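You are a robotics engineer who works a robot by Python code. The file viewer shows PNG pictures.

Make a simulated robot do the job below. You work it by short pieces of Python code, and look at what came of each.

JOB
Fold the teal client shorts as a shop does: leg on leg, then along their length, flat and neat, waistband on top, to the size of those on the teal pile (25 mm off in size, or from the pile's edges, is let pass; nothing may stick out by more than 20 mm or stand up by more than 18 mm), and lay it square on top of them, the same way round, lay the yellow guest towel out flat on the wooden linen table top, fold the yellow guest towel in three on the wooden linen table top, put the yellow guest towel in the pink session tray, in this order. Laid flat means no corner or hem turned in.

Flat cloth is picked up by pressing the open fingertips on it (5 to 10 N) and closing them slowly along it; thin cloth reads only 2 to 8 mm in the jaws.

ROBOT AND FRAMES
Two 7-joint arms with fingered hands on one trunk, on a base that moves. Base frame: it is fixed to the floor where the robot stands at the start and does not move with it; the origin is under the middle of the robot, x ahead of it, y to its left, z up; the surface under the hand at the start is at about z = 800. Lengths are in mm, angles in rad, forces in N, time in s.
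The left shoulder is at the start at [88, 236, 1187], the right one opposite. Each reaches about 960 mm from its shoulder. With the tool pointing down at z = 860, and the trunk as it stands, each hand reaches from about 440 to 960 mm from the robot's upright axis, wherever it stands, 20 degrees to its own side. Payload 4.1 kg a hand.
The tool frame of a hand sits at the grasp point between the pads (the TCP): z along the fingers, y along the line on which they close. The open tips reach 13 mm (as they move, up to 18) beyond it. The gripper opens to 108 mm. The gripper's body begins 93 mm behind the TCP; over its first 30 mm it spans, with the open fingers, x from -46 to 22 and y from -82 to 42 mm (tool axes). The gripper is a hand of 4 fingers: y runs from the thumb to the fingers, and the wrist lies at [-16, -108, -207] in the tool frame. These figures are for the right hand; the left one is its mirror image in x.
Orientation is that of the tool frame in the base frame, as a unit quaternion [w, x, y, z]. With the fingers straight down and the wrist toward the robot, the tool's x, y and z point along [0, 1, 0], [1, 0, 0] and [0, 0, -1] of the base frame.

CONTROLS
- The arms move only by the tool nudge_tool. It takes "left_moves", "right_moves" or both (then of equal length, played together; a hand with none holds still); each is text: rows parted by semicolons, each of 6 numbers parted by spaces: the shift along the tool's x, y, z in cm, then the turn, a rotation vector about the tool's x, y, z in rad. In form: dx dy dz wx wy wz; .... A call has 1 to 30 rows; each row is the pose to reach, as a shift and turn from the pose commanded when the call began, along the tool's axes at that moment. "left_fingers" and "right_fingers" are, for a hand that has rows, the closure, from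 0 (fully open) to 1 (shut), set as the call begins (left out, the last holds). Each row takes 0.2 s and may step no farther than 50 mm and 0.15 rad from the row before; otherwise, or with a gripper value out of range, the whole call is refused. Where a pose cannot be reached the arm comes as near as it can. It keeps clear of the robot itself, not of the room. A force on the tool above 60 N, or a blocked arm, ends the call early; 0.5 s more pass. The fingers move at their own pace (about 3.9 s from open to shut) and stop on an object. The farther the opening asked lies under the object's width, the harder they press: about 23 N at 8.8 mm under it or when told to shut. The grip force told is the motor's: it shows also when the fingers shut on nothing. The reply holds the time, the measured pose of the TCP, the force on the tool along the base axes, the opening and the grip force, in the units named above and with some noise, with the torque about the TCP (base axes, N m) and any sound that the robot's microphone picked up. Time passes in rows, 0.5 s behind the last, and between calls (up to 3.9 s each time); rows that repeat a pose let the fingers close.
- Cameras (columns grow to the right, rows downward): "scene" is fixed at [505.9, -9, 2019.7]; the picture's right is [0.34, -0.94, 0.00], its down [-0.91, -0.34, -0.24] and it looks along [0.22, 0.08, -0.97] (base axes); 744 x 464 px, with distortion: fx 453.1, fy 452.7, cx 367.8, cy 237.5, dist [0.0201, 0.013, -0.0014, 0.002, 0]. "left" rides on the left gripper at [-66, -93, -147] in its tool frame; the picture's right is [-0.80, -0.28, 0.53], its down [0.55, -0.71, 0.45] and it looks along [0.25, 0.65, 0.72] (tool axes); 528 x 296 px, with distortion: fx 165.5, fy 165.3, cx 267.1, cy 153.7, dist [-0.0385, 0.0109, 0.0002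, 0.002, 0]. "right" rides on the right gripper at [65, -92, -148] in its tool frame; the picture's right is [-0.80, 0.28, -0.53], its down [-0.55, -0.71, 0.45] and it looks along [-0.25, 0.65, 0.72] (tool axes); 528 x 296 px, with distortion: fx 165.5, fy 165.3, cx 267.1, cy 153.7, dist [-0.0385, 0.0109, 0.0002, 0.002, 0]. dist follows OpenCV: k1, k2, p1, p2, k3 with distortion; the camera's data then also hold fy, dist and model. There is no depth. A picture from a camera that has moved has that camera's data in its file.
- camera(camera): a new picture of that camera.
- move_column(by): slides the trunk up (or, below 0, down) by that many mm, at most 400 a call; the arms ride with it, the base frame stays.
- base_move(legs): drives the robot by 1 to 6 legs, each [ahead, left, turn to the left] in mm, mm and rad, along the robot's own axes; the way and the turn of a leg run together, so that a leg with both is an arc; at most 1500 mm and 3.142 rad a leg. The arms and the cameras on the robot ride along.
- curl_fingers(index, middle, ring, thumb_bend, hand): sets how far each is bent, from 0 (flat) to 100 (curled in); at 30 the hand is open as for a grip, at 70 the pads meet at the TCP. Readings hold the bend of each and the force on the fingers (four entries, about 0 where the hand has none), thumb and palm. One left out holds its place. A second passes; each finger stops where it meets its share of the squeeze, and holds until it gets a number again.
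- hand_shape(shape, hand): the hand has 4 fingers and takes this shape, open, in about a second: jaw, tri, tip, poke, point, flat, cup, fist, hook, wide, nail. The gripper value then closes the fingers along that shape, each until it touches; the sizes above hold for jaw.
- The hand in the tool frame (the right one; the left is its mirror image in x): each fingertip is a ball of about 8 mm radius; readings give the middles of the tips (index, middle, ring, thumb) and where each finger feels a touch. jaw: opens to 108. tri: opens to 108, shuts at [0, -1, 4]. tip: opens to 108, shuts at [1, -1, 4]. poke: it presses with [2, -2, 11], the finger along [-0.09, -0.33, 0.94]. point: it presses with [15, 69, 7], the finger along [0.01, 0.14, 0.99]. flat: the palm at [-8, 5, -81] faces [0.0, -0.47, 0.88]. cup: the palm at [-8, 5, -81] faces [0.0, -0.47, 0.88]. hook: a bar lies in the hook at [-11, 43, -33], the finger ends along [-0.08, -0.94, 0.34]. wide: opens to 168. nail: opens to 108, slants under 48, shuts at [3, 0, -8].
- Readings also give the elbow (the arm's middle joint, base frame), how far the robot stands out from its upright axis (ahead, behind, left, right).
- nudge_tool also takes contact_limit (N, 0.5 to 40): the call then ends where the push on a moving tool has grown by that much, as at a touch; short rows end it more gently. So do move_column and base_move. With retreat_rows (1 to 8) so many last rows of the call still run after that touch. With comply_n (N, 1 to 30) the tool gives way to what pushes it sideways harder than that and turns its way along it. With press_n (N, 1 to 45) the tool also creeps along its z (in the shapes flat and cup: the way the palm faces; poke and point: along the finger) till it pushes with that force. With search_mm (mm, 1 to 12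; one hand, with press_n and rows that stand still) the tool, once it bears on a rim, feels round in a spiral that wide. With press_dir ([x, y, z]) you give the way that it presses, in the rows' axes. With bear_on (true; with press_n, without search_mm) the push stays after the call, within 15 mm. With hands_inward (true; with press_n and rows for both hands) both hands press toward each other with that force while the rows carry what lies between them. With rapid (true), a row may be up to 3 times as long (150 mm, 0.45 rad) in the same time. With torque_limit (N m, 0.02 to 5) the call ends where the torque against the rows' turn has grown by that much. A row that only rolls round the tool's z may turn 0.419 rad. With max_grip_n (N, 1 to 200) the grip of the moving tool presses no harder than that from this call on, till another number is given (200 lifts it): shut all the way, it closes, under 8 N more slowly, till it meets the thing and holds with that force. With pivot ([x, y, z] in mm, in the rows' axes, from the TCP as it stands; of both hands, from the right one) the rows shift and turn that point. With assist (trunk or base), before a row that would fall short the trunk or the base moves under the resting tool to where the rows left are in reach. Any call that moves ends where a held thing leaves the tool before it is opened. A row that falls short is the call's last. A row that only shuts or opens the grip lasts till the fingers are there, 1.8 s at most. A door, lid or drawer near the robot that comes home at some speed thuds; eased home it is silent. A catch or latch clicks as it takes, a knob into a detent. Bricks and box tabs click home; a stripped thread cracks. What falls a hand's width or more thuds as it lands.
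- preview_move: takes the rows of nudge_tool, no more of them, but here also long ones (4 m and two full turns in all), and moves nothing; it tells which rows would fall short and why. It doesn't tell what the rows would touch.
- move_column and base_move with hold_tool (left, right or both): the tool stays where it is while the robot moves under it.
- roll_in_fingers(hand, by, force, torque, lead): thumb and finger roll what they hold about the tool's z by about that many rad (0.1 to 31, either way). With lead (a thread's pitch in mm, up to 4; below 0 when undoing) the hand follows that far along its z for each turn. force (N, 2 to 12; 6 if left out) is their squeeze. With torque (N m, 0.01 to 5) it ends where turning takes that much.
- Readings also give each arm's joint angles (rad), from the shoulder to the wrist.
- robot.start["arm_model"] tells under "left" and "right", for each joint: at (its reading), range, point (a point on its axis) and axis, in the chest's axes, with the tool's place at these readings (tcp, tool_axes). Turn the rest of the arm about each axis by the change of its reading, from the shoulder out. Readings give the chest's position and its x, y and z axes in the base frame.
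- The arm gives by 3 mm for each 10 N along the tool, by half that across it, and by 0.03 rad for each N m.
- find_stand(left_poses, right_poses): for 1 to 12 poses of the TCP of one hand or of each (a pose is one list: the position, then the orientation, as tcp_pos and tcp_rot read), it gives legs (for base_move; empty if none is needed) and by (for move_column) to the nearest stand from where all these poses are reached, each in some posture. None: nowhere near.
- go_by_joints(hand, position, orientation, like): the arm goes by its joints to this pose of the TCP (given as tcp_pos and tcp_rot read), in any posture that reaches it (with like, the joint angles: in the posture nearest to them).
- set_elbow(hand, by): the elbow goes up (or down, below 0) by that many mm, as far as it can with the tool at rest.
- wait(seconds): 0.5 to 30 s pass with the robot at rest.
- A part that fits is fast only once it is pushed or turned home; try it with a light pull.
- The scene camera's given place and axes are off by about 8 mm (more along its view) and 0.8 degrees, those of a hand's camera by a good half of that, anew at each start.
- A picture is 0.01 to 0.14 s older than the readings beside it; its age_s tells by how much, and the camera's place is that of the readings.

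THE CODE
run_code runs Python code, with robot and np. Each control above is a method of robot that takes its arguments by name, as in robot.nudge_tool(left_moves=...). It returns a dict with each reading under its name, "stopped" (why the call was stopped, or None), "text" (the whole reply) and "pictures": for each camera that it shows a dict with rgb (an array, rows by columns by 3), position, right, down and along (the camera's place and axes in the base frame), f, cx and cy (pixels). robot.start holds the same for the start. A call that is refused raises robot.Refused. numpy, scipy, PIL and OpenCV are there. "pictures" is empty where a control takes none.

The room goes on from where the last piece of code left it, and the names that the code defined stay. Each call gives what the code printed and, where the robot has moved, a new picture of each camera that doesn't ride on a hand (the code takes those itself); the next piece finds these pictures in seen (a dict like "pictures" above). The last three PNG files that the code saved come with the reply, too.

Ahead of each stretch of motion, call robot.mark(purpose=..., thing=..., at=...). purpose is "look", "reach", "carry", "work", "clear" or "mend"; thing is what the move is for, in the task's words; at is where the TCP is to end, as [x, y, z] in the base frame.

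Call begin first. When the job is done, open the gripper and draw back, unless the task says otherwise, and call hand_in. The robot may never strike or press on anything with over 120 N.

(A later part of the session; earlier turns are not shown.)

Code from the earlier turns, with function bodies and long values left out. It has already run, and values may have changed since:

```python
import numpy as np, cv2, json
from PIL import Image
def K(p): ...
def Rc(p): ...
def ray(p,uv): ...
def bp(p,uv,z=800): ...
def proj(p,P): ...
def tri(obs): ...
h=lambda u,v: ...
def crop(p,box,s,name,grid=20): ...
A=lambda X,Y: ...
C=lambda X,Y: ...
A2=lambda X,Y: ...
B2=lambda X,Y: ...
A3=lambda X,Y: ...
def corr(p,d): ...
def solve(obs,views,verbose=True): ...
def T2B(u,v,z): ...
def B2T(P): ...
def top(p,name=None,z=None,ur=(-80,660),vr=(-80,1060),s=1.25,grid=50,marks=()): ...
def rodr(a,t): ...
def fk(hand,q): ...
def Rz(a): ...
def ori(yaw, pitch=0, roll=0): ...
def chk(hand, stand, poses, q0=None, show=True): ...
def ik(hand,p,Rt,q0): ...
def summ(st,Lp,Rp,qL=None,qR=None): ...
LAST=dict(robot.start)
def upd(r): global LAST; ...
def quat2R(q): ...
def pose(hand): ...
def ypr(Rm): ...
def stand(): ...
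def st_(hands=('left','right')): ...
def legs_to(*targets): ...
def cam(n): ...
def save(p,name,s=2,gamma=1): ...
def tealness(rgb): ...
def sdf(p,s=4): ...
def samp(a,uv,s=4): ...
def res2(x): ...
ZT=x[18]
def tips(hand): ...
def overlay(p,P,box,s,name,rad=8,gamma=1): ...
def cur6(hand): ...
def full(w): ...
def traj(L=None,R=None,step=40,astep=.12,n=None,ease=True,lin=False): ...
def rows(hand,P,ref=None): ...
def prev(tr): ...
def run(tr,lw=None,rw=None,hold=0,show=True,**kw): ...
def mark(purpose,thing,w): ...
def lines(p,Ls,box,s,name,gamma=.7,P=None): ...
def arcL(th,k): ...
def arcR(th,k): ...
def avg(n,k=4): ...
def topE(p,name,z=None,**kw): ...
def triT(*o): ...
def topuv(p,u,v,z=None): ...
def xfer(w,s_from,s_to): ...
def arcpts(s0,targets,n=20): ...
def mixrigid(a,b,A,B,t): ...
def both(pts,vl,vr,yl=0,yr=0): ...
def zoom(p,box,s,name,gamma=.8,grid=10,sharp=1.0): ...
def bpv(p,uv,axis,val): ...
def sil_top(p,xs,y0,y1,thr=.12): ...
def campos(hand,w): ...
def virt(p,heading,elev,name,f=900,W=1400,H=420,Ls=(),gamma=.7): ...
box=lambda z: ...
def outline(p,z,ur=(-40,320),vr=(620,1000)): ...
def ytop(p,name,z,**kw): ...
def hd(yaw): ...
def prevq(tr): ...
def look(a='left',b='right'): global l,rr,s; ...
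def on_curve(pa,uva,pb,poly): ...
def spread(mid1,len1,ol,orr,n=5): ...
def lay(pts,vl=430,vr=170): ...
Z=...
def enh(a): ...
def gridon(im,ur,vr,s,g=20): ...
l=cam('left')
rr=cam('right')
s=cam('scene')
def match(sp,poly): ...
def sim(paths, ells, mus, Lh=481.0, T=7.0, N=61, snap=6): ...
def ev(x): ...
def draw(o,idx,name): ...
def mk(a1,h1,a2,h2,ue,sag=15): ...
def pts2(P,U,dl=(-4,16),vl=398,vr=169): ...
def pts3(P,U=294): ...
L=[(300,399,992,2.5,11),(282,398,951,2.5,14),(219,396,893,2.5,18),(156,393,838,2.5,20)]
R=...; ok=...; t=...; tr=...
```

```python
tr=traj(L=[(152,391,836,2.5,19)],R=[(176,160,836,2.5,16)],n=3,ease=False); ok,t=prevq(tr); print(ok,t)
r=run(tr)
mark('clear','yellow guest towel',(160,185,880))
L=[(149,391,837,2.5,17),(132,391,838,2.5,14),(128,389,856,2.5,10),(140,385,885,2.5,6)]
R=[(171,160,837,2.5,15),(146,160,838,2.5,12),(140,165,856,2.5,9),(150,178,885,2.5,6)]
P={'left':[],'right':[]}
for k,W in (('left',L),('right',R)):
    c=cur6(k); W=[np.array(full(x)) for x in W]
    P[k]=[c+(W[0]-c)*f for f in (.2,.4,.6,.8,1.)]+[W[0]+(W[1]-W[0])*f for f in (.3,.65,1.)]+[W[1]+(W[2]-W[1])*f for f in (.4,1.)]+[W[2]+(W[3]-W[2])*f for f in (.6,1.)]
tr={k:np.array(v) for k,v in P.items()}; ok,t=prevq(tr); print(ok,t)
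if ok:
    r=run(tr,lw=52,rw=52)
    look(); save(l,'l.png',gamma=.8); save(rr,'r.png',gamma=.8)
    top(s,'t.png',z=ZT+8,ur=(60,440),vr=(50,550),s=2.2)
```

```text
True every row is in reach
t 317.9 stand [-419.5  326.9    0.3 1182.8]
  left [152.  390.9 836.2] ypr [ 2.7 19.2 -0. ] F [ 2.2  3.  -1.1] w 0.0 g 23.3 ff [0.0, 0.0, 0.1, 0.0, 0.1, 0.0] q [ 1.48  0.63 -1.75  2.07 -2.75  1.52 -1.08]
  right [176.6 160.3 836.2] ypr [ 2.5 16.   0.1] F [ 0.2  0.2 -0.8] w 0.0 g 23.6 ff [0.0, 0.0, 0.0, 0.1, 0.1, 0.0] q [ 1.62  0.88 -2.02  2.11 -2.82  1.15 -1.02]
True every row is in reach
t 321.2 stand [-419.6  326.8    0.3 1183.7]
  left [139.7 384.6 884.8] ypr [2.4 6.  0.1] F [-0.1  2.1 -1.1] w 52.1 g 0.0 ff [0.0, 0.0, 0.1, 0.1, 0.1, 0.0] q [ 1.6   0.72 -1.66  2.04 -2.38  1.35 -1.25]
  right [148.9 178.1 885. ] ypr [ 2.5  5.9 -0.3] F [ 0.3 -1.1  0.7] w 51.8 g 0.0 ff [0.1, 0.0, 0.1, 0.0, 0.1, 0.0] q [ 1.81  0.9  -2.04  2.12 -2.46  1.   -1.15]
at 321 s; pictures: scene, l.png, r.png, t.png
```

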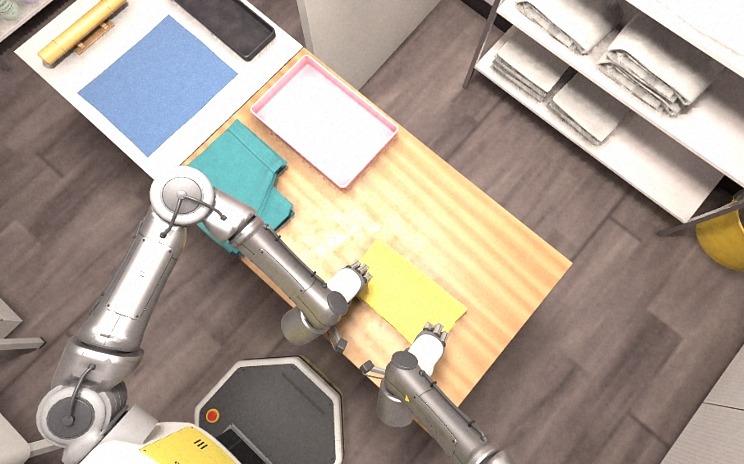

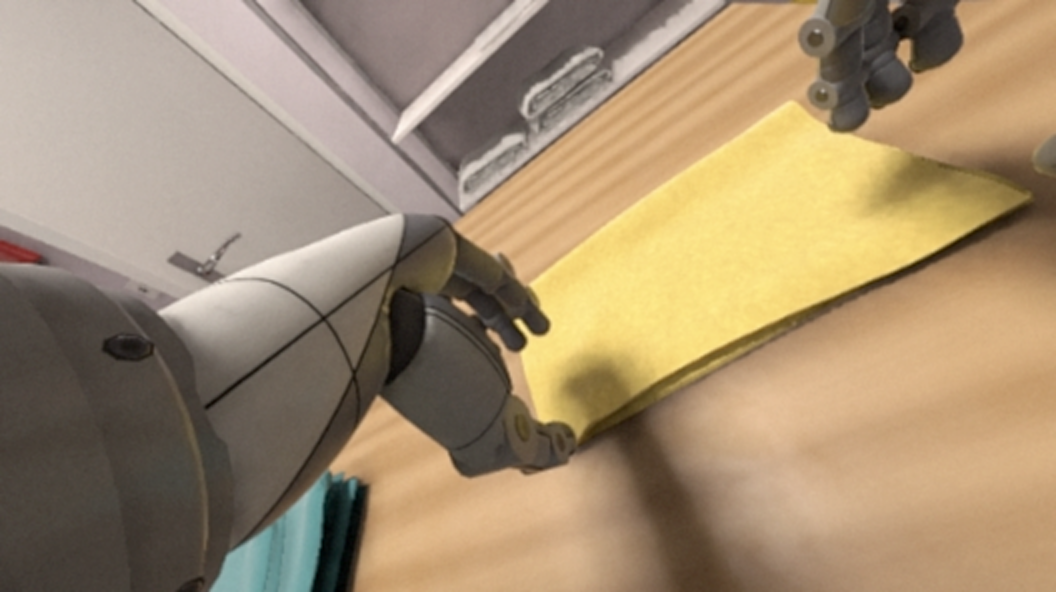

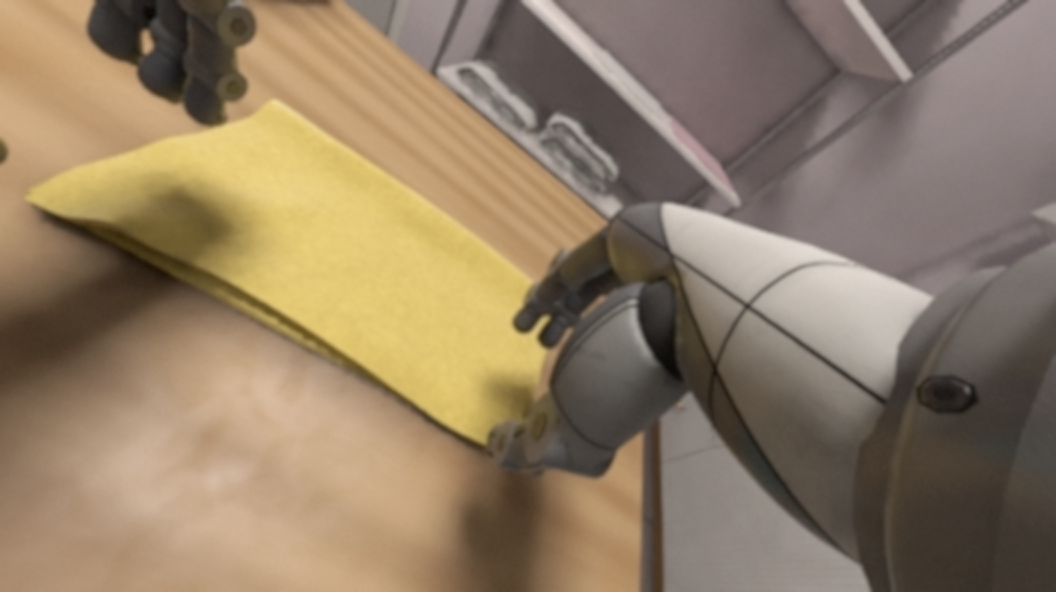

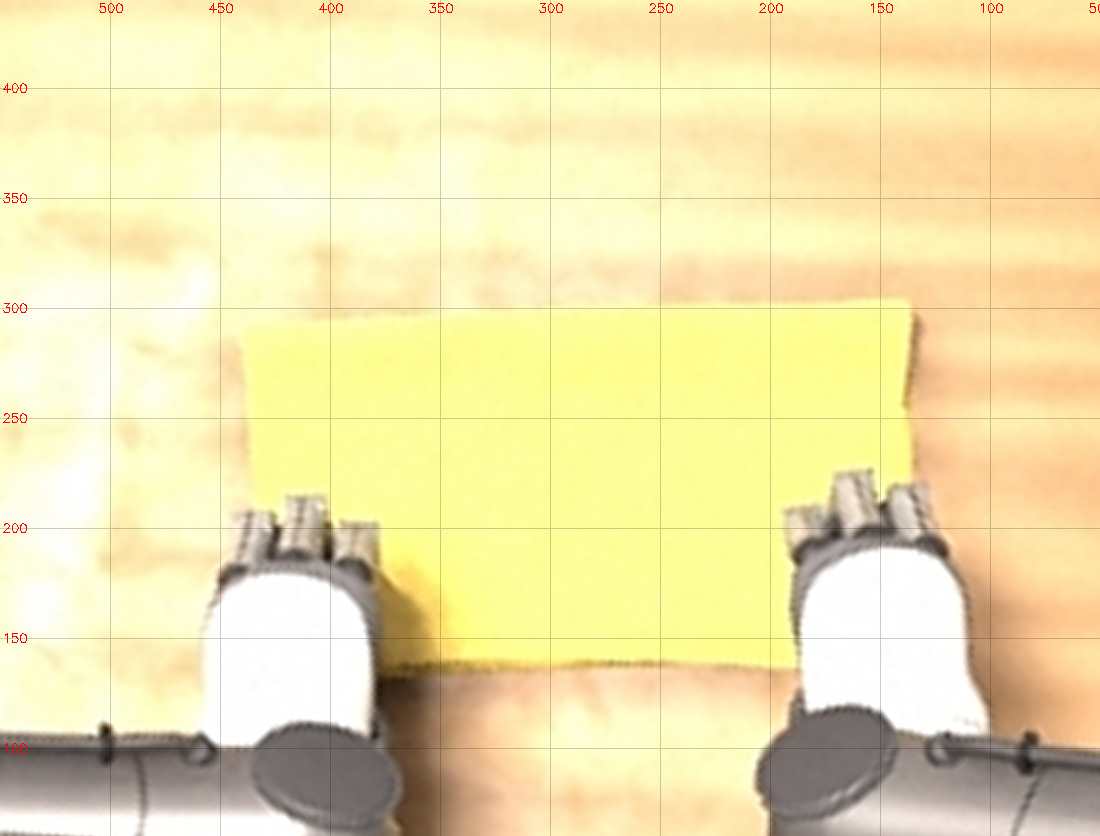

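```python
r=upd(robot.wait(seconds=2.0))
look()
a=top(l,None,z=ZT+10,ur=(100,340),vr=(100,470),s=2.8,grid=0); b=top(rr,None,z=ZT+10,ur=(100,340),vr=(100,470),s=2.8,grid=0)
Image.fromarray(np.vstack([gridon(x,(100,340),(100,470),2.8) for x in (a,b)])).save('t.png')
top(s,'t2.png',z=845,ur=(250,620),vr=(540,1020),s=2.2,grid=20)
print(triT((l,h(793,100)),(s,(466,307.5))), triT((rr,h(273,100)),(s,(378,240.5))))
print('chair foot',bpv(s,[(44,341)],2,0).round(0))
S1=(-320,768,0.3,1183)
for hand,v in (('left',865),('right',675)):
    chk(hand,S1,[(280,v,985,0,5,0),(505,v,960,0,10,0),(492,v,895,0,8,0),(432,v,825,0,2,0),(403,v,822,0,2,0),(350,v,1000,0,10,0)],q0=np.array(LAST[hand+'_joint angles']))
```

```text
(array([298.1, 138.9, 824.9]), [[-2.5, 0.8], [0.3, 1.3]]) (array([280.4, 430.9, 830.6]), [[1.8, 0.5], [-0.9, 0.0]])
chair foot [[-842. 1314.    0.]]
left (280, 865, 985, 0, 5, 0) err 0 0.00 q [ 1.73  0.93 -1.62  1.97 -2.13  1.18 -1.55] margin 0.55 elbow [410. 409. 134.] wrist [471. 111.  -1.]
left (505, 865, 960, 0, 10, 0) err 0 0.00 q [ 1.63  0.66 -1.67  1.12 -1.99  0.79 -2.05] margin 0.87 elbow [455. 328.  74.] wrist [679. 110. -38.]
left (492, 865, 895, 0, 8, 0) err 0 0.00 q [ 1.56  0.62 -1.7   1.11 -2.05  0.75 -1.98] margin 0.82 elbow [460. 323.  43.] wrist [673. 110. -98.]
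left (432, 865, 825, 0, 2, 0) err 0 0.00 q [ 1.48  0.64 -1.71  1.23 -2.11  0.8  -1.88] margin 0.75 elbow [457. 336.  13.] wrist [ 633.  110. -155.]
left (403, 865, 822, 0, 2, 0) err 0 0.00 q [ 1.47  0.67 -1.7   1.37 -2.19  0.85 -1.78] margin 0.67 elbow [453. 350.  16.] wrist [ 604.  110. -158.]
left (350, 865, 1000, 0, 10, 0) err 0 0.00 q [ 1.73  0.9  -1.62  1.79 -2.18  1.09 -1.64] margin 0.68 elbow [416. 398. 130.] wrist [524. 110.   2.]
right (280, 675, 985, 0, 5, 0) err 0 0.00 q [ 1.76  0.93 -1.66  1.97 -2.13  1.16 -1.52] margin 0.54 elbow [ 409. -405.  143.] wrist [ 470. -112.   -1.]
right (505, 675, 960, 0, 10, 0) err 0 0.00 q [ 1.63  0.67 -1.67  1.13 -2.    0.8  -2.03] margin 0.87 elbow [ 455. -331.   76.] wrist [ 678. -113.  -38.]
right (492, 675, 895, 0, 8, 0) err 0 0.00 q [ 1.56  0.63 -1.71  1.12 -2.05  0.76 -1.97] margin 0.81 elbow [ 459. -326.   43.] wrist [ 671. -113.  -98.]
right (432, 675, 825, 0, 2, 0) err 0 0.00 q [ 1.48  0.64 -1.71  1.24 -2.11  0.8  -1.87] margin 0.75 elbow [ 456. -339.   14.] wrist [ 632. -113. -155.]
right (403, 675, 822, 0, 2, 0) err 0 0.00 q [ 1.47  0.68 -1.7   1.37 -2.2   0.86 -1.76] margin 0.67 elbow [ 452. -353.   16.] wrist [ 603. -112. -158.]
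right (350, 675, 1000, 0, 10, 0) err 0 0.00 q [ 1.73  0.9  -1.63  1.8  -2.18  1.1  -1.63] margin 0.68 elbow [ 416. -400.  131.] wrist [ 523. -112.    2.]
at 323 s; pictures: scene, t.png, t2.png
```

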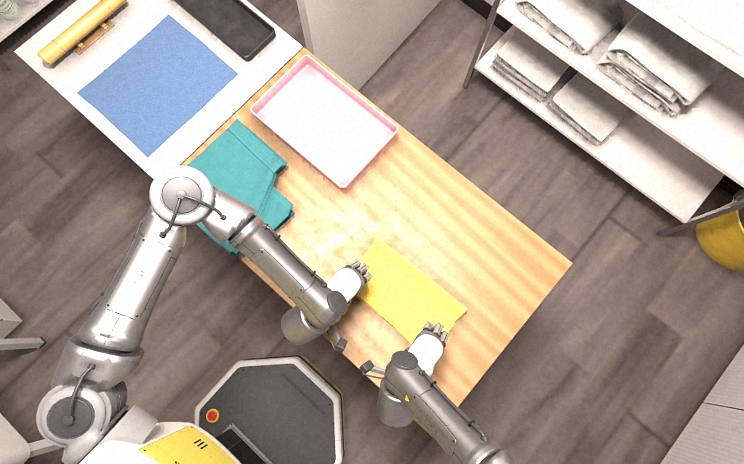

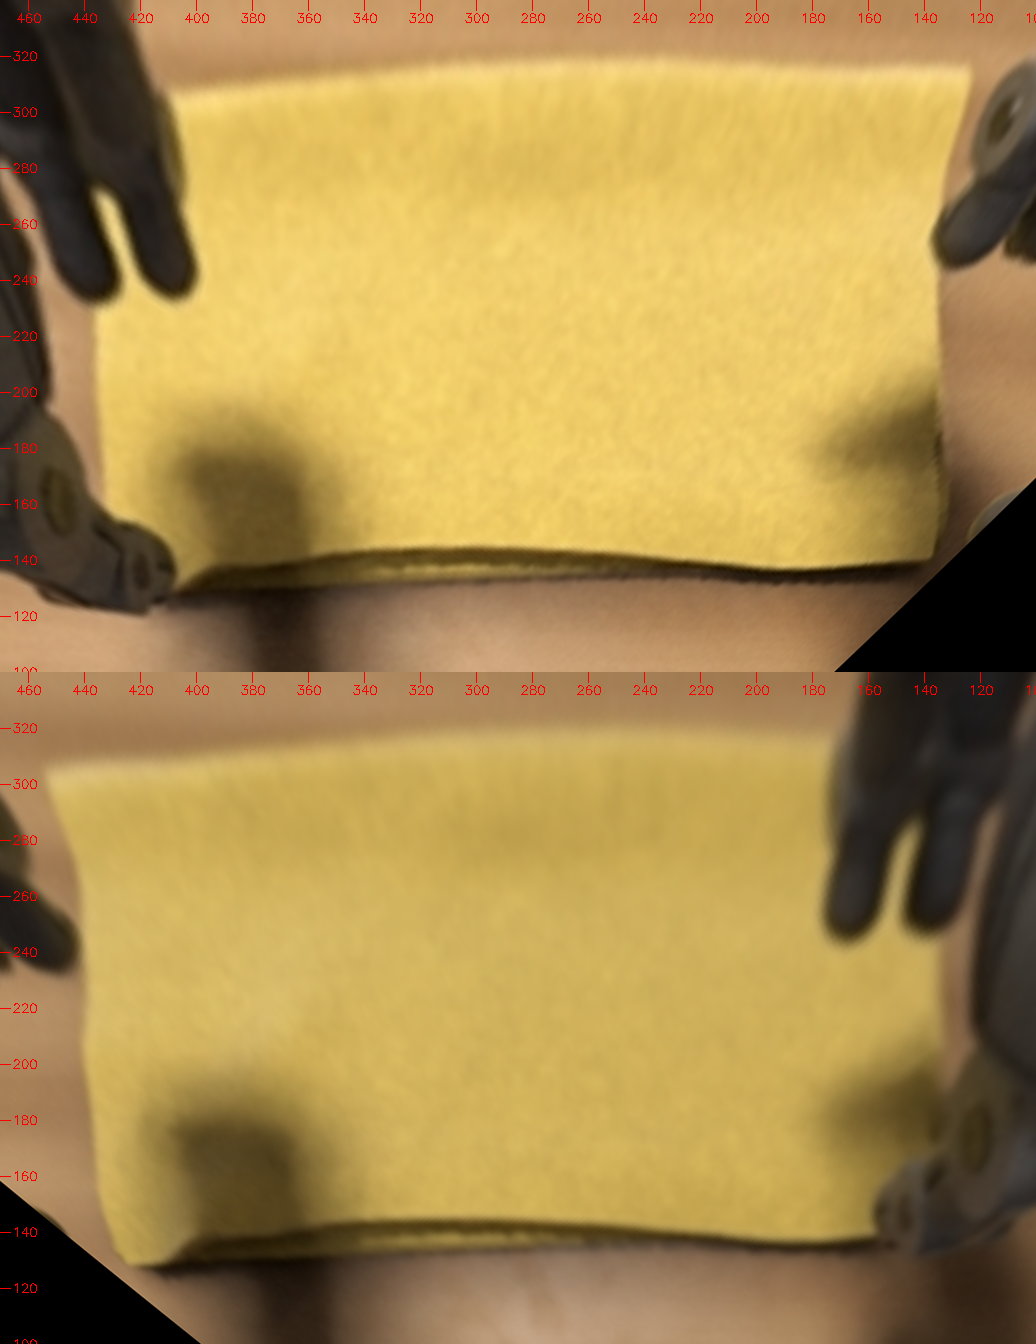

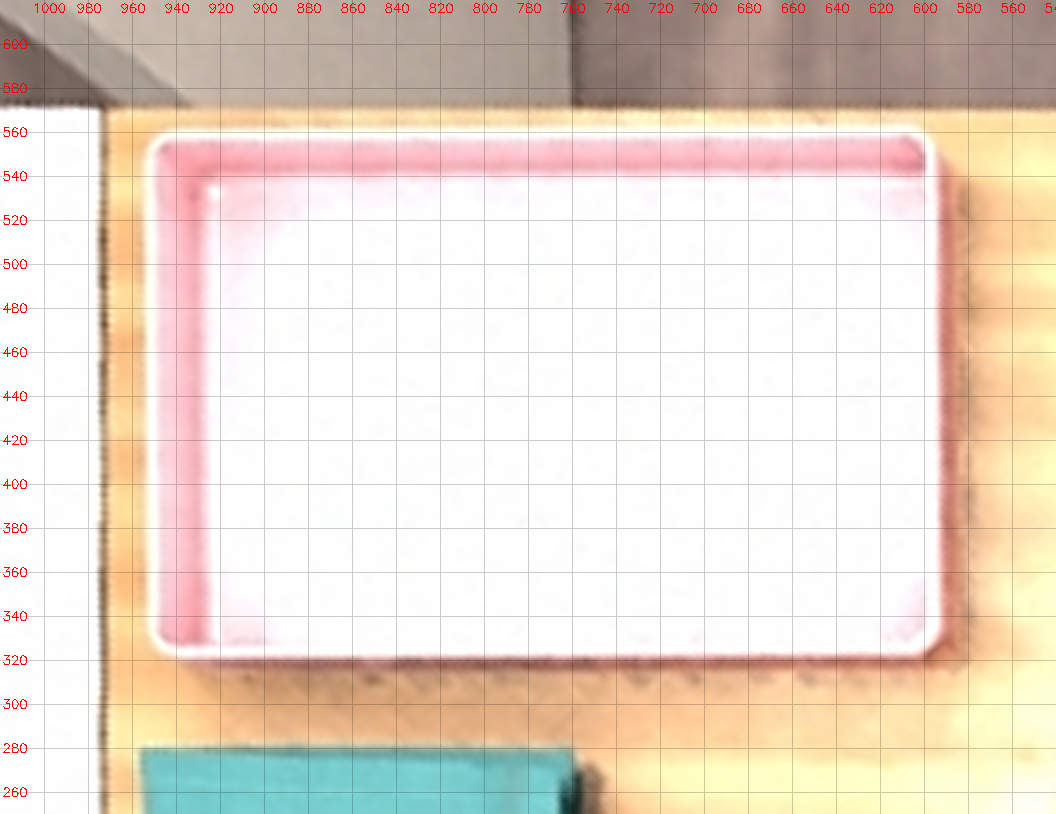

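```python
L=[(170,381,858,2,3),(182,380,826,2,2.2)];R=[(175,187,858,2,3),(186,190,826,2,2.2)]
tr=traj(L=L,R=R,step=16)
ok,t=prevq(tr); print(ok,t,len(tr['left']))
if ok:
    mark('reach','yellow guest towel',R[-1])
    r=run(tr,lw=57,rw=57)
    mark('work','yellow guest towel',(186,190,819))
    r=upd(robot.nudge_tool(left_moves=Z(4),right_moves=Z(4),press_n=9)); st_()
    print(B2T(tips('left')).round(1),B2T(tips('right')).round(1))
    r=upd(robot.nudge_tool(left_moves=Z(11),right_moves=Z(11),left_fingers=1.0,right_fingers=1.0,press_n=9)); st_()
    print(B2T(tips('left')).round(1),B2T(tips('right')).round(1))
    look(); save(l,'l.png',gamma=.8); save(rr,'r.png',gamma=.8); top(s,'t.png',z=ZT+8,ur=(60,440),vr=(50,550),s=2.2)
```

```text
True every row is in reach 6
t 324.7 stand [-419.5  326.9    0.3 1183.7]
  left [181.8 380.4 825.8] ypr [ 2.   2.1 -0.1] F [ 2.1 -1.1  1.4] w 56.3 g 0.1 ff [0.1, 0.0, 0.1, 0.0, 0.0, 0.0] q [ 1.51  0.67 -1.69  1.8  -2.37  1.18 -1.36]
  right [187.  190.  826.5] ypr [ 1.9  2.4 -0. ] F [-0.6  0.5  0.9] w 57.0 g 0.0 ff [0.0, 0.0, 0.1, 0.0, 0.0, 0.0] q [ 1.71  0.79 -2.04  1.89 -2.42  0.88 -1.22]
t 325.9 stand [-419.5  326.9    0.3 1183.8]
  left [181.8 380.4 821.3] ypr [ 2.   2.3 -0.1] F [0.6 1.8 3.8] w 56.7 g 0.1 ff [0.0, 0.0, 0.1, 0.0, 0.0, 0.0] q [ 1.5   0.66 -1.7   1.8  -2.39  1.18 -1.36]
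  right [186.3 190.4 821. ] ypr [1.9 2.2 0.3] F [-0.9 -2.6  5.4] w 56.7 g 0.2 ff [0.0, 0.1, 0.0, 0.1, 0.0, 0.0] q [ 1.69  0.79 -2.04  1.88 -2.43  0.88 -1.22]
[[218.6 373.4 818.1]
 [218.  392.3 818.9]
 [217.8 409.9 823. ]
 [146.5 382.3 816.8]] [[221.7 201.  817.4]
 [223.1 181.5 818.4]
 [223.1 163.3 821.3]
 [150.5 185.8 816.2]]
t 331.0 stand [-419.6  326.8    0.3 1183.7]
  left [182.3 378.6 822.9] ypr [ 1.9  2.4 -0.3] F [ 3.1 -4.1  8.1] w 0.0 g 23.2 ff [0.1, 0.1, 0.0, 0.0, 0.0, 0.0] q [ 1.5   0.66 -1.7   1.8  -2.39  1.18 -1.36]
  right [186.9 191.1 822.5] ypr [1.9 2.2 0.3] F [0.1 1.1 9.6] w 0.0 g 23.1 ff [0.0, 0.1, 0.1, 0.0, 0.1, 0.0] q [ 1.7   0.79 -2.04  1.88 -2.42  0.88 -1.22]
[[185.4 370.6 819.3]
 [189.  391.  817. ]
 [182.8 406.5 822. ]
 [164.6 378.6 818.2]] [[187.6 200.8 818.3]
 [190.5 179.3 817.6]
 [189.7 163.  821.7]
 [167.4 188.7 818.2]]
at 331 s; pictures: scene, l.png, r.png, t.png
```

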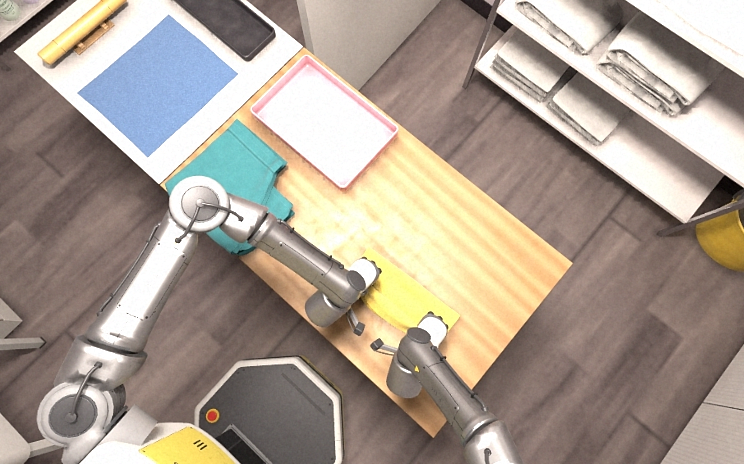

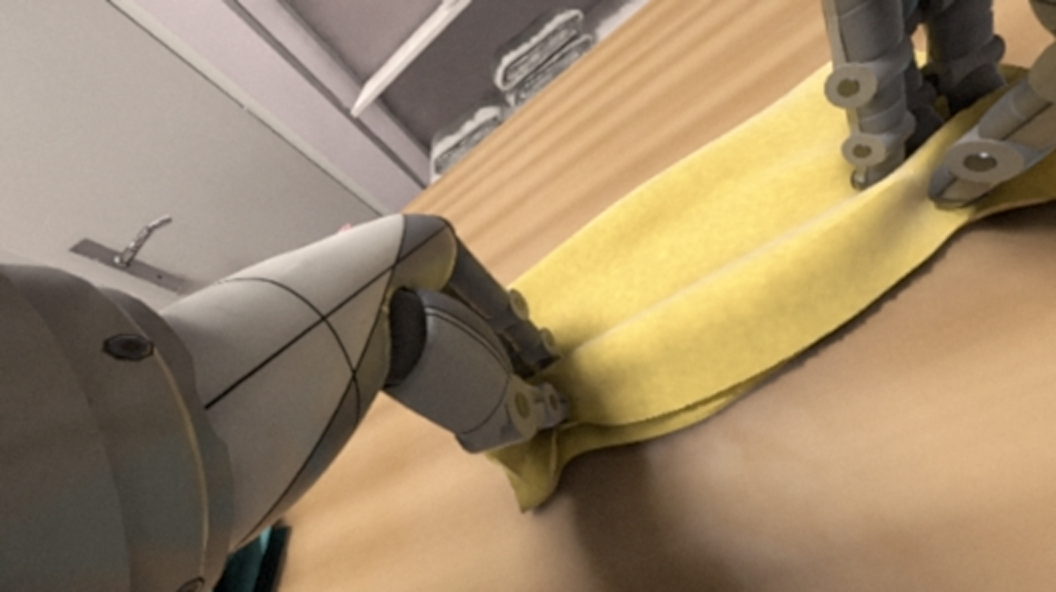

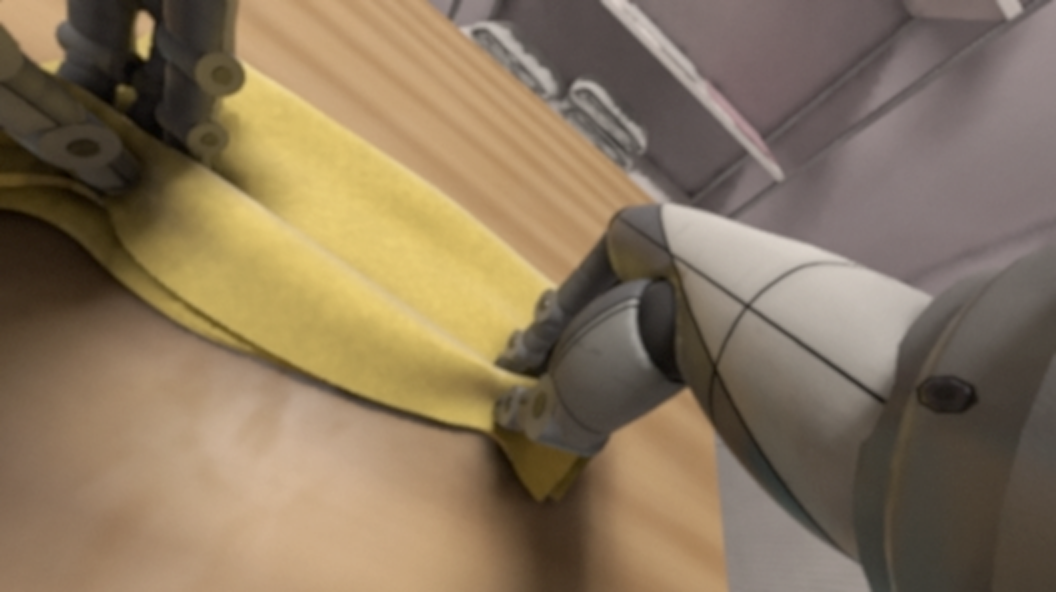

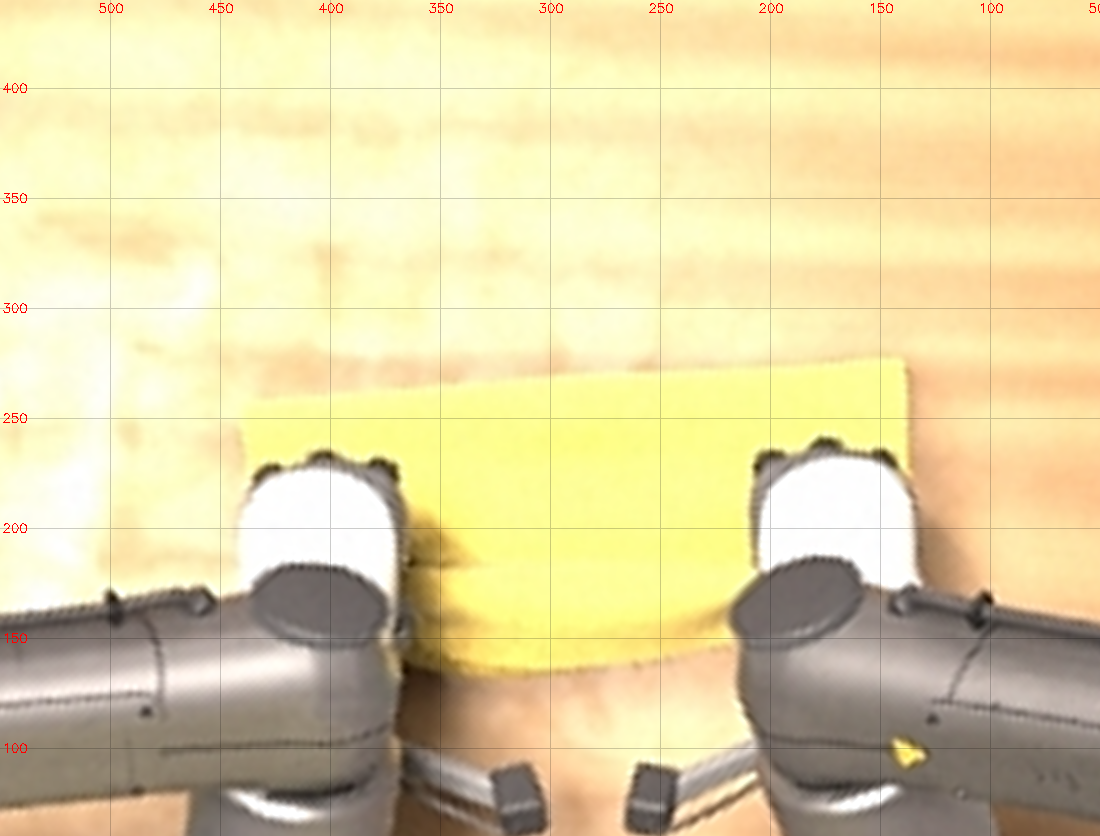

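```python
L=[(184,379,845,2,2.4),(200,379,900,2,3),(232,379,960,1,4),(255,379,995,0.5,5)];R=[(189,191,845,2,2.2),(204,191,900,2,3),(235,191,960,1,4),(256,191,995,0.5,5)]
tr=traj(L=L,R=R,step=18)
ok,t=prevq(tr); print(ok,t,len(tr['left']))
if ok:
    mark('carry','yellow guest towel',(430,678,825))
    r=run(tr); print(LAST['left_fingertips'],LAST['right_fingertips'])
    look(); save(l,'l.png',gamma=.8); save(rr,'r.png',gamma=.8); zoom(s,(330,190,520,360),6,'zs.png',gamma=1.2)
```

```text
True every row is in reach 14
t 334.3 stand [-419.5  326.9    0.3 1182.6]
  left [255.5 379.8 990.5] ypr [0.8 4.7 0.3] F [ 0.7 -2.  -0.9] w 0.0 g 22.9 ff [0.1, 0.0, 0.0, 0.0, 0.0, 0.1] q [ 1.72  0.78 -1.58  1.67 -2.07  1.14 -1.7 ]
  right [256.  190.3 991.4] ypr [ 0.6  5.  -0.1] F [-0.4  0.7 -1.8] w 0.0 g 22.8 ff [0.1, 0.0, 0.1, 0.1, 0.0, 0.0] q [ 2.    0.91 -2.06  1.75 -1.96  0.77 -1.63]
[[-8.8, 3.2, 5.0], [14.4, 4.9, 6.0], [28.5, 1.5, -0.7], [1.0, -17.0, 3.5]] [[9.6, 0.9, 4.3], [-11.4, 3.7, 6.5], [-28.2, 1.9, 0.7], [-1.8, -19.7, 3.5]]
at 335 s; pictures: scene, l.png, r.png, zs.png
```

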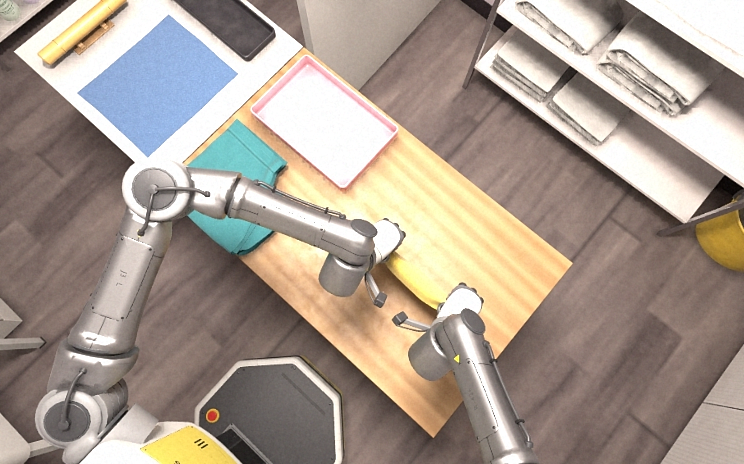

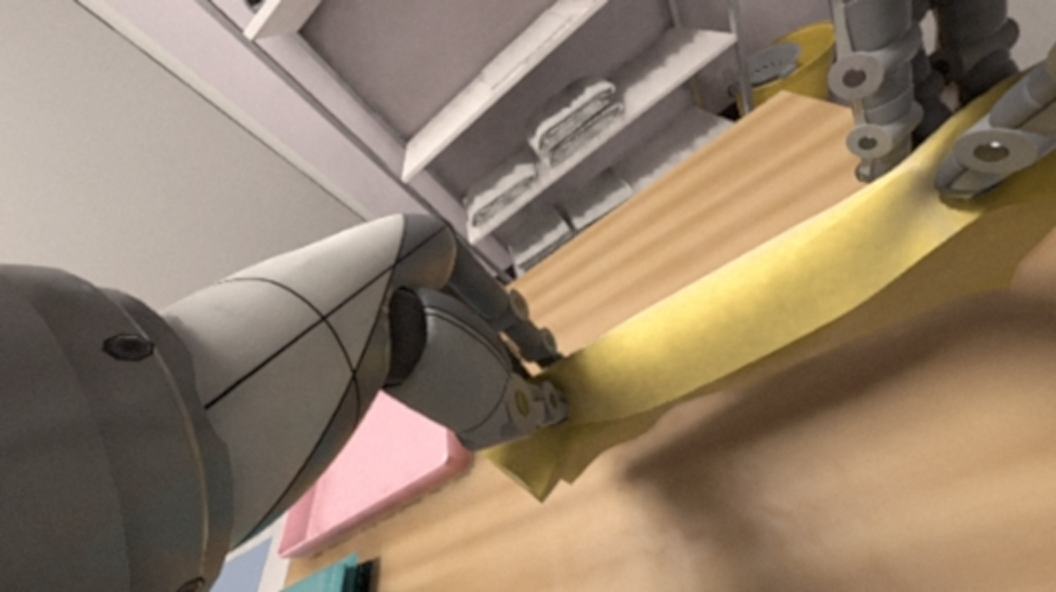

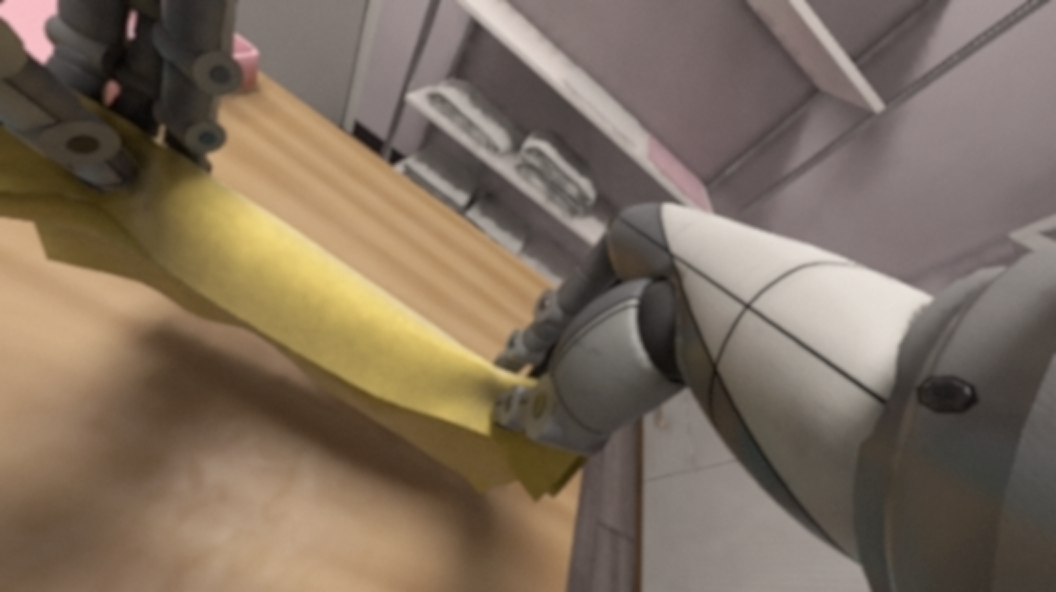

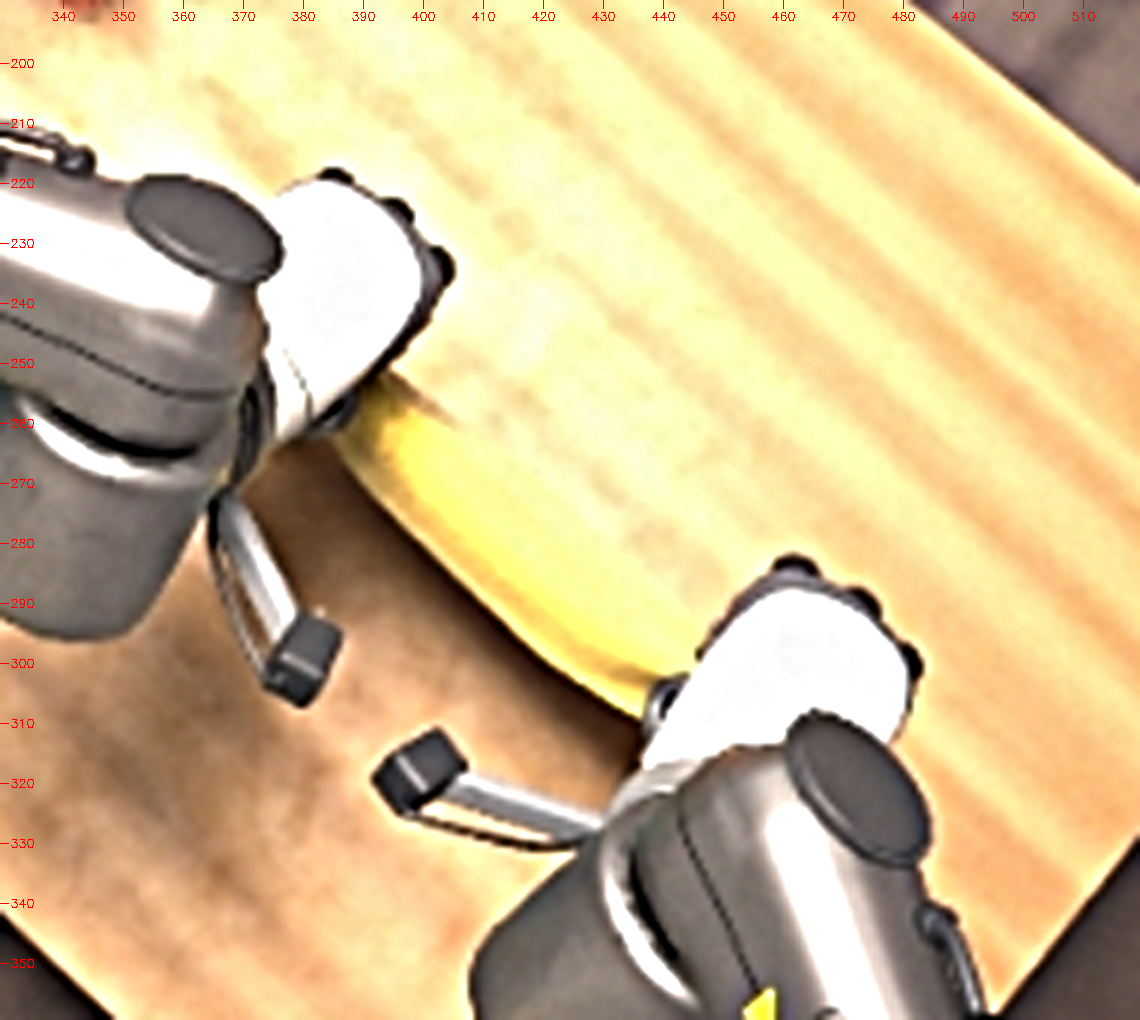

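```python
c1,e1=triT((rr,h(47,258)),(l,h(570,483))); c2,e2=triT((rr,h(483,493)),(l,h(1010,288))); print(c1,e1,c2,e2)
if min(c1[2],c2[2])>872:
    legs=legs_to((-320,814,0.3)); print(legs)
    r=upd(robot.base_move(legs=legs)); st_()
    look(); save(l,'l.png',gamma=.8); save(rr,'r.png',gamma=.8); top(s,'t.png',z=845,ur=(200,620),vr=(540,1020),s=2.2)
```

```text
[231.7 429.1 889.1] [[-0.1, 0.1], [-0.0, -0.1]] [235.1 132.5 850. ] [[-0.3, 0.7], [-1.0, -0.7]]
at 335 s; pictures: none, as the robot has not moved
```

```python
print(bpv(rr,[h(483,493)],1,138).round(0),bpv(rr,[h(483,493)],1,145).round(0),[bpv(rr,[h(483,493)],2,z)[0].round(0) for z in (850,870,890)])
zoom(l,(420,70,528,180),9,'zl.png',gamma=.6,sharp=2); zoom(rr,(190,190,310,270),9,'zr.png',gamma=.6,sharp=2)
for z in (850,870,890): print(z,proj(l,np.array([T2B(*bpv(rr,[h(483,493)],2,z)[0])])).round(0))
```

```text
[[232. 138. 863.]] [[227. 145. 880.]] [array([236., 132., 850.]), array([230., 141., 870.]), array([225., 149., 890.])]
850 [[503. 142.]]
870 [[508. 140.]]
890 [[514. 137.]]
at 335 s; pictures: zl.png, zr.png
```

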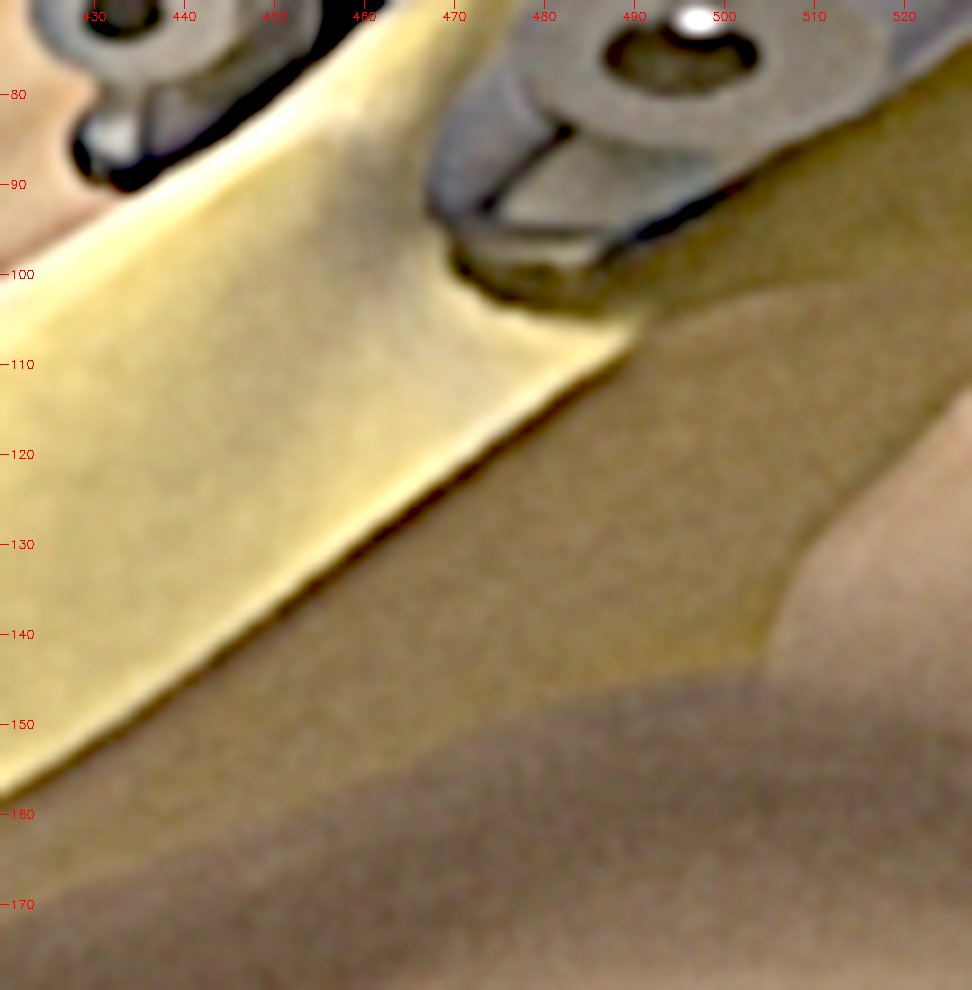

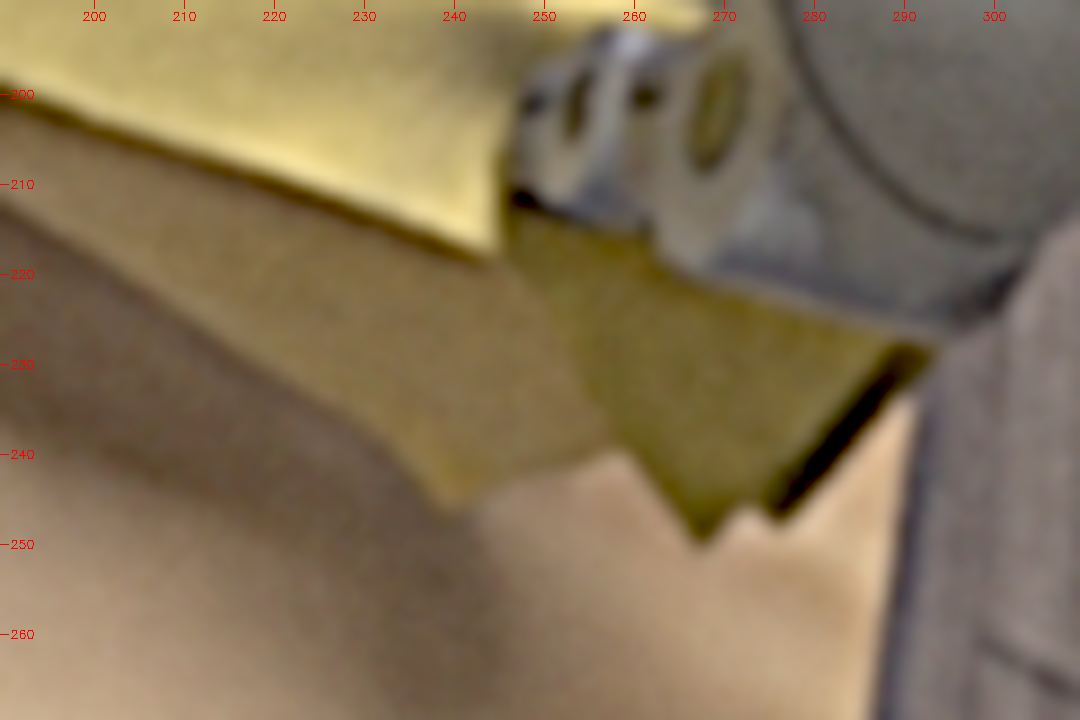

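```python
L=[(340,379,1012,0.3,7),(440,379,1018,0.3,9)];R=[(340,191,1012,0.3,7),(440,191,1018,0.3,9)]
tr=traj(L=L,R=R,step=26)
ok,t=prevq(tr); print(ok,t,len(tr['left']))
if ok:
    r=run(tr)
    legs=legs_to((-315,814,0.3)); print(legs)
    r=upd(robot.base_move(legs=legs)); st_()
    look(); save(l,'l.png',gamma=.8); save(rr,'r.png',gamma=.8); top(s,'t.png',z=845,ur=(200,700),vr=(540,1040),s=2.)
```

```text
True every row is in reach 10
t 337.8 stand [-419.6  326.8    0.3 1183.4]
  left [ 440.6  379.3 1017.9] ypr [0.3 8.8 0.2] F [ 2.1  1.6 -0.2] w 0.0 g 23.0 ff [0.0, 0.0, 0.0, 0.0, 0.0, 0.0] q [ 1.66  0.55 -1.51  0.88 -1.91  0.91 -2.27]
  right [ 439.9  191.  1018.9] ypr [0.3 9.  0.1] F [-0.8 -0.5 -0.9] w 0.0 g 22.6 ff [0.0, 0.0, 0.0, 0.0, 0.1, 0.0] q [ 1.79  0.7  -1.93  1.   -1.57  0.65 -2.3 ]
[[107.1, 486.6, 0.0002]]
t 341.7 stand [-315.9  817.9    0.  1183.4]
  left [ 544.8  863.2 1017.3] ypr [-0.2  8.9  0.1] F [-0.7  1.9  0.7] w 0.0 g 23.6 ff [0.0, 0.1, 0.0, 0.0, 0.0, 0.1] q [ 1.66  0.55 -1.51  0.89 -1.91  0.91 -2.26]
  right [ 543.1  674.9 1018.1] ypr [-0.3  9.   0.2] F [-0.6 -0.3 -1. ] w 0.0 g 23.2 ff [0.0, 0.0, 0.0, 0.0, 0.0, 0.0] q [ 1.79  0.7  -1.93  1.   -1.57  0.65 -2.3 ]
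at 342 s; pictures: scene, l.png, r.png, t.png
```

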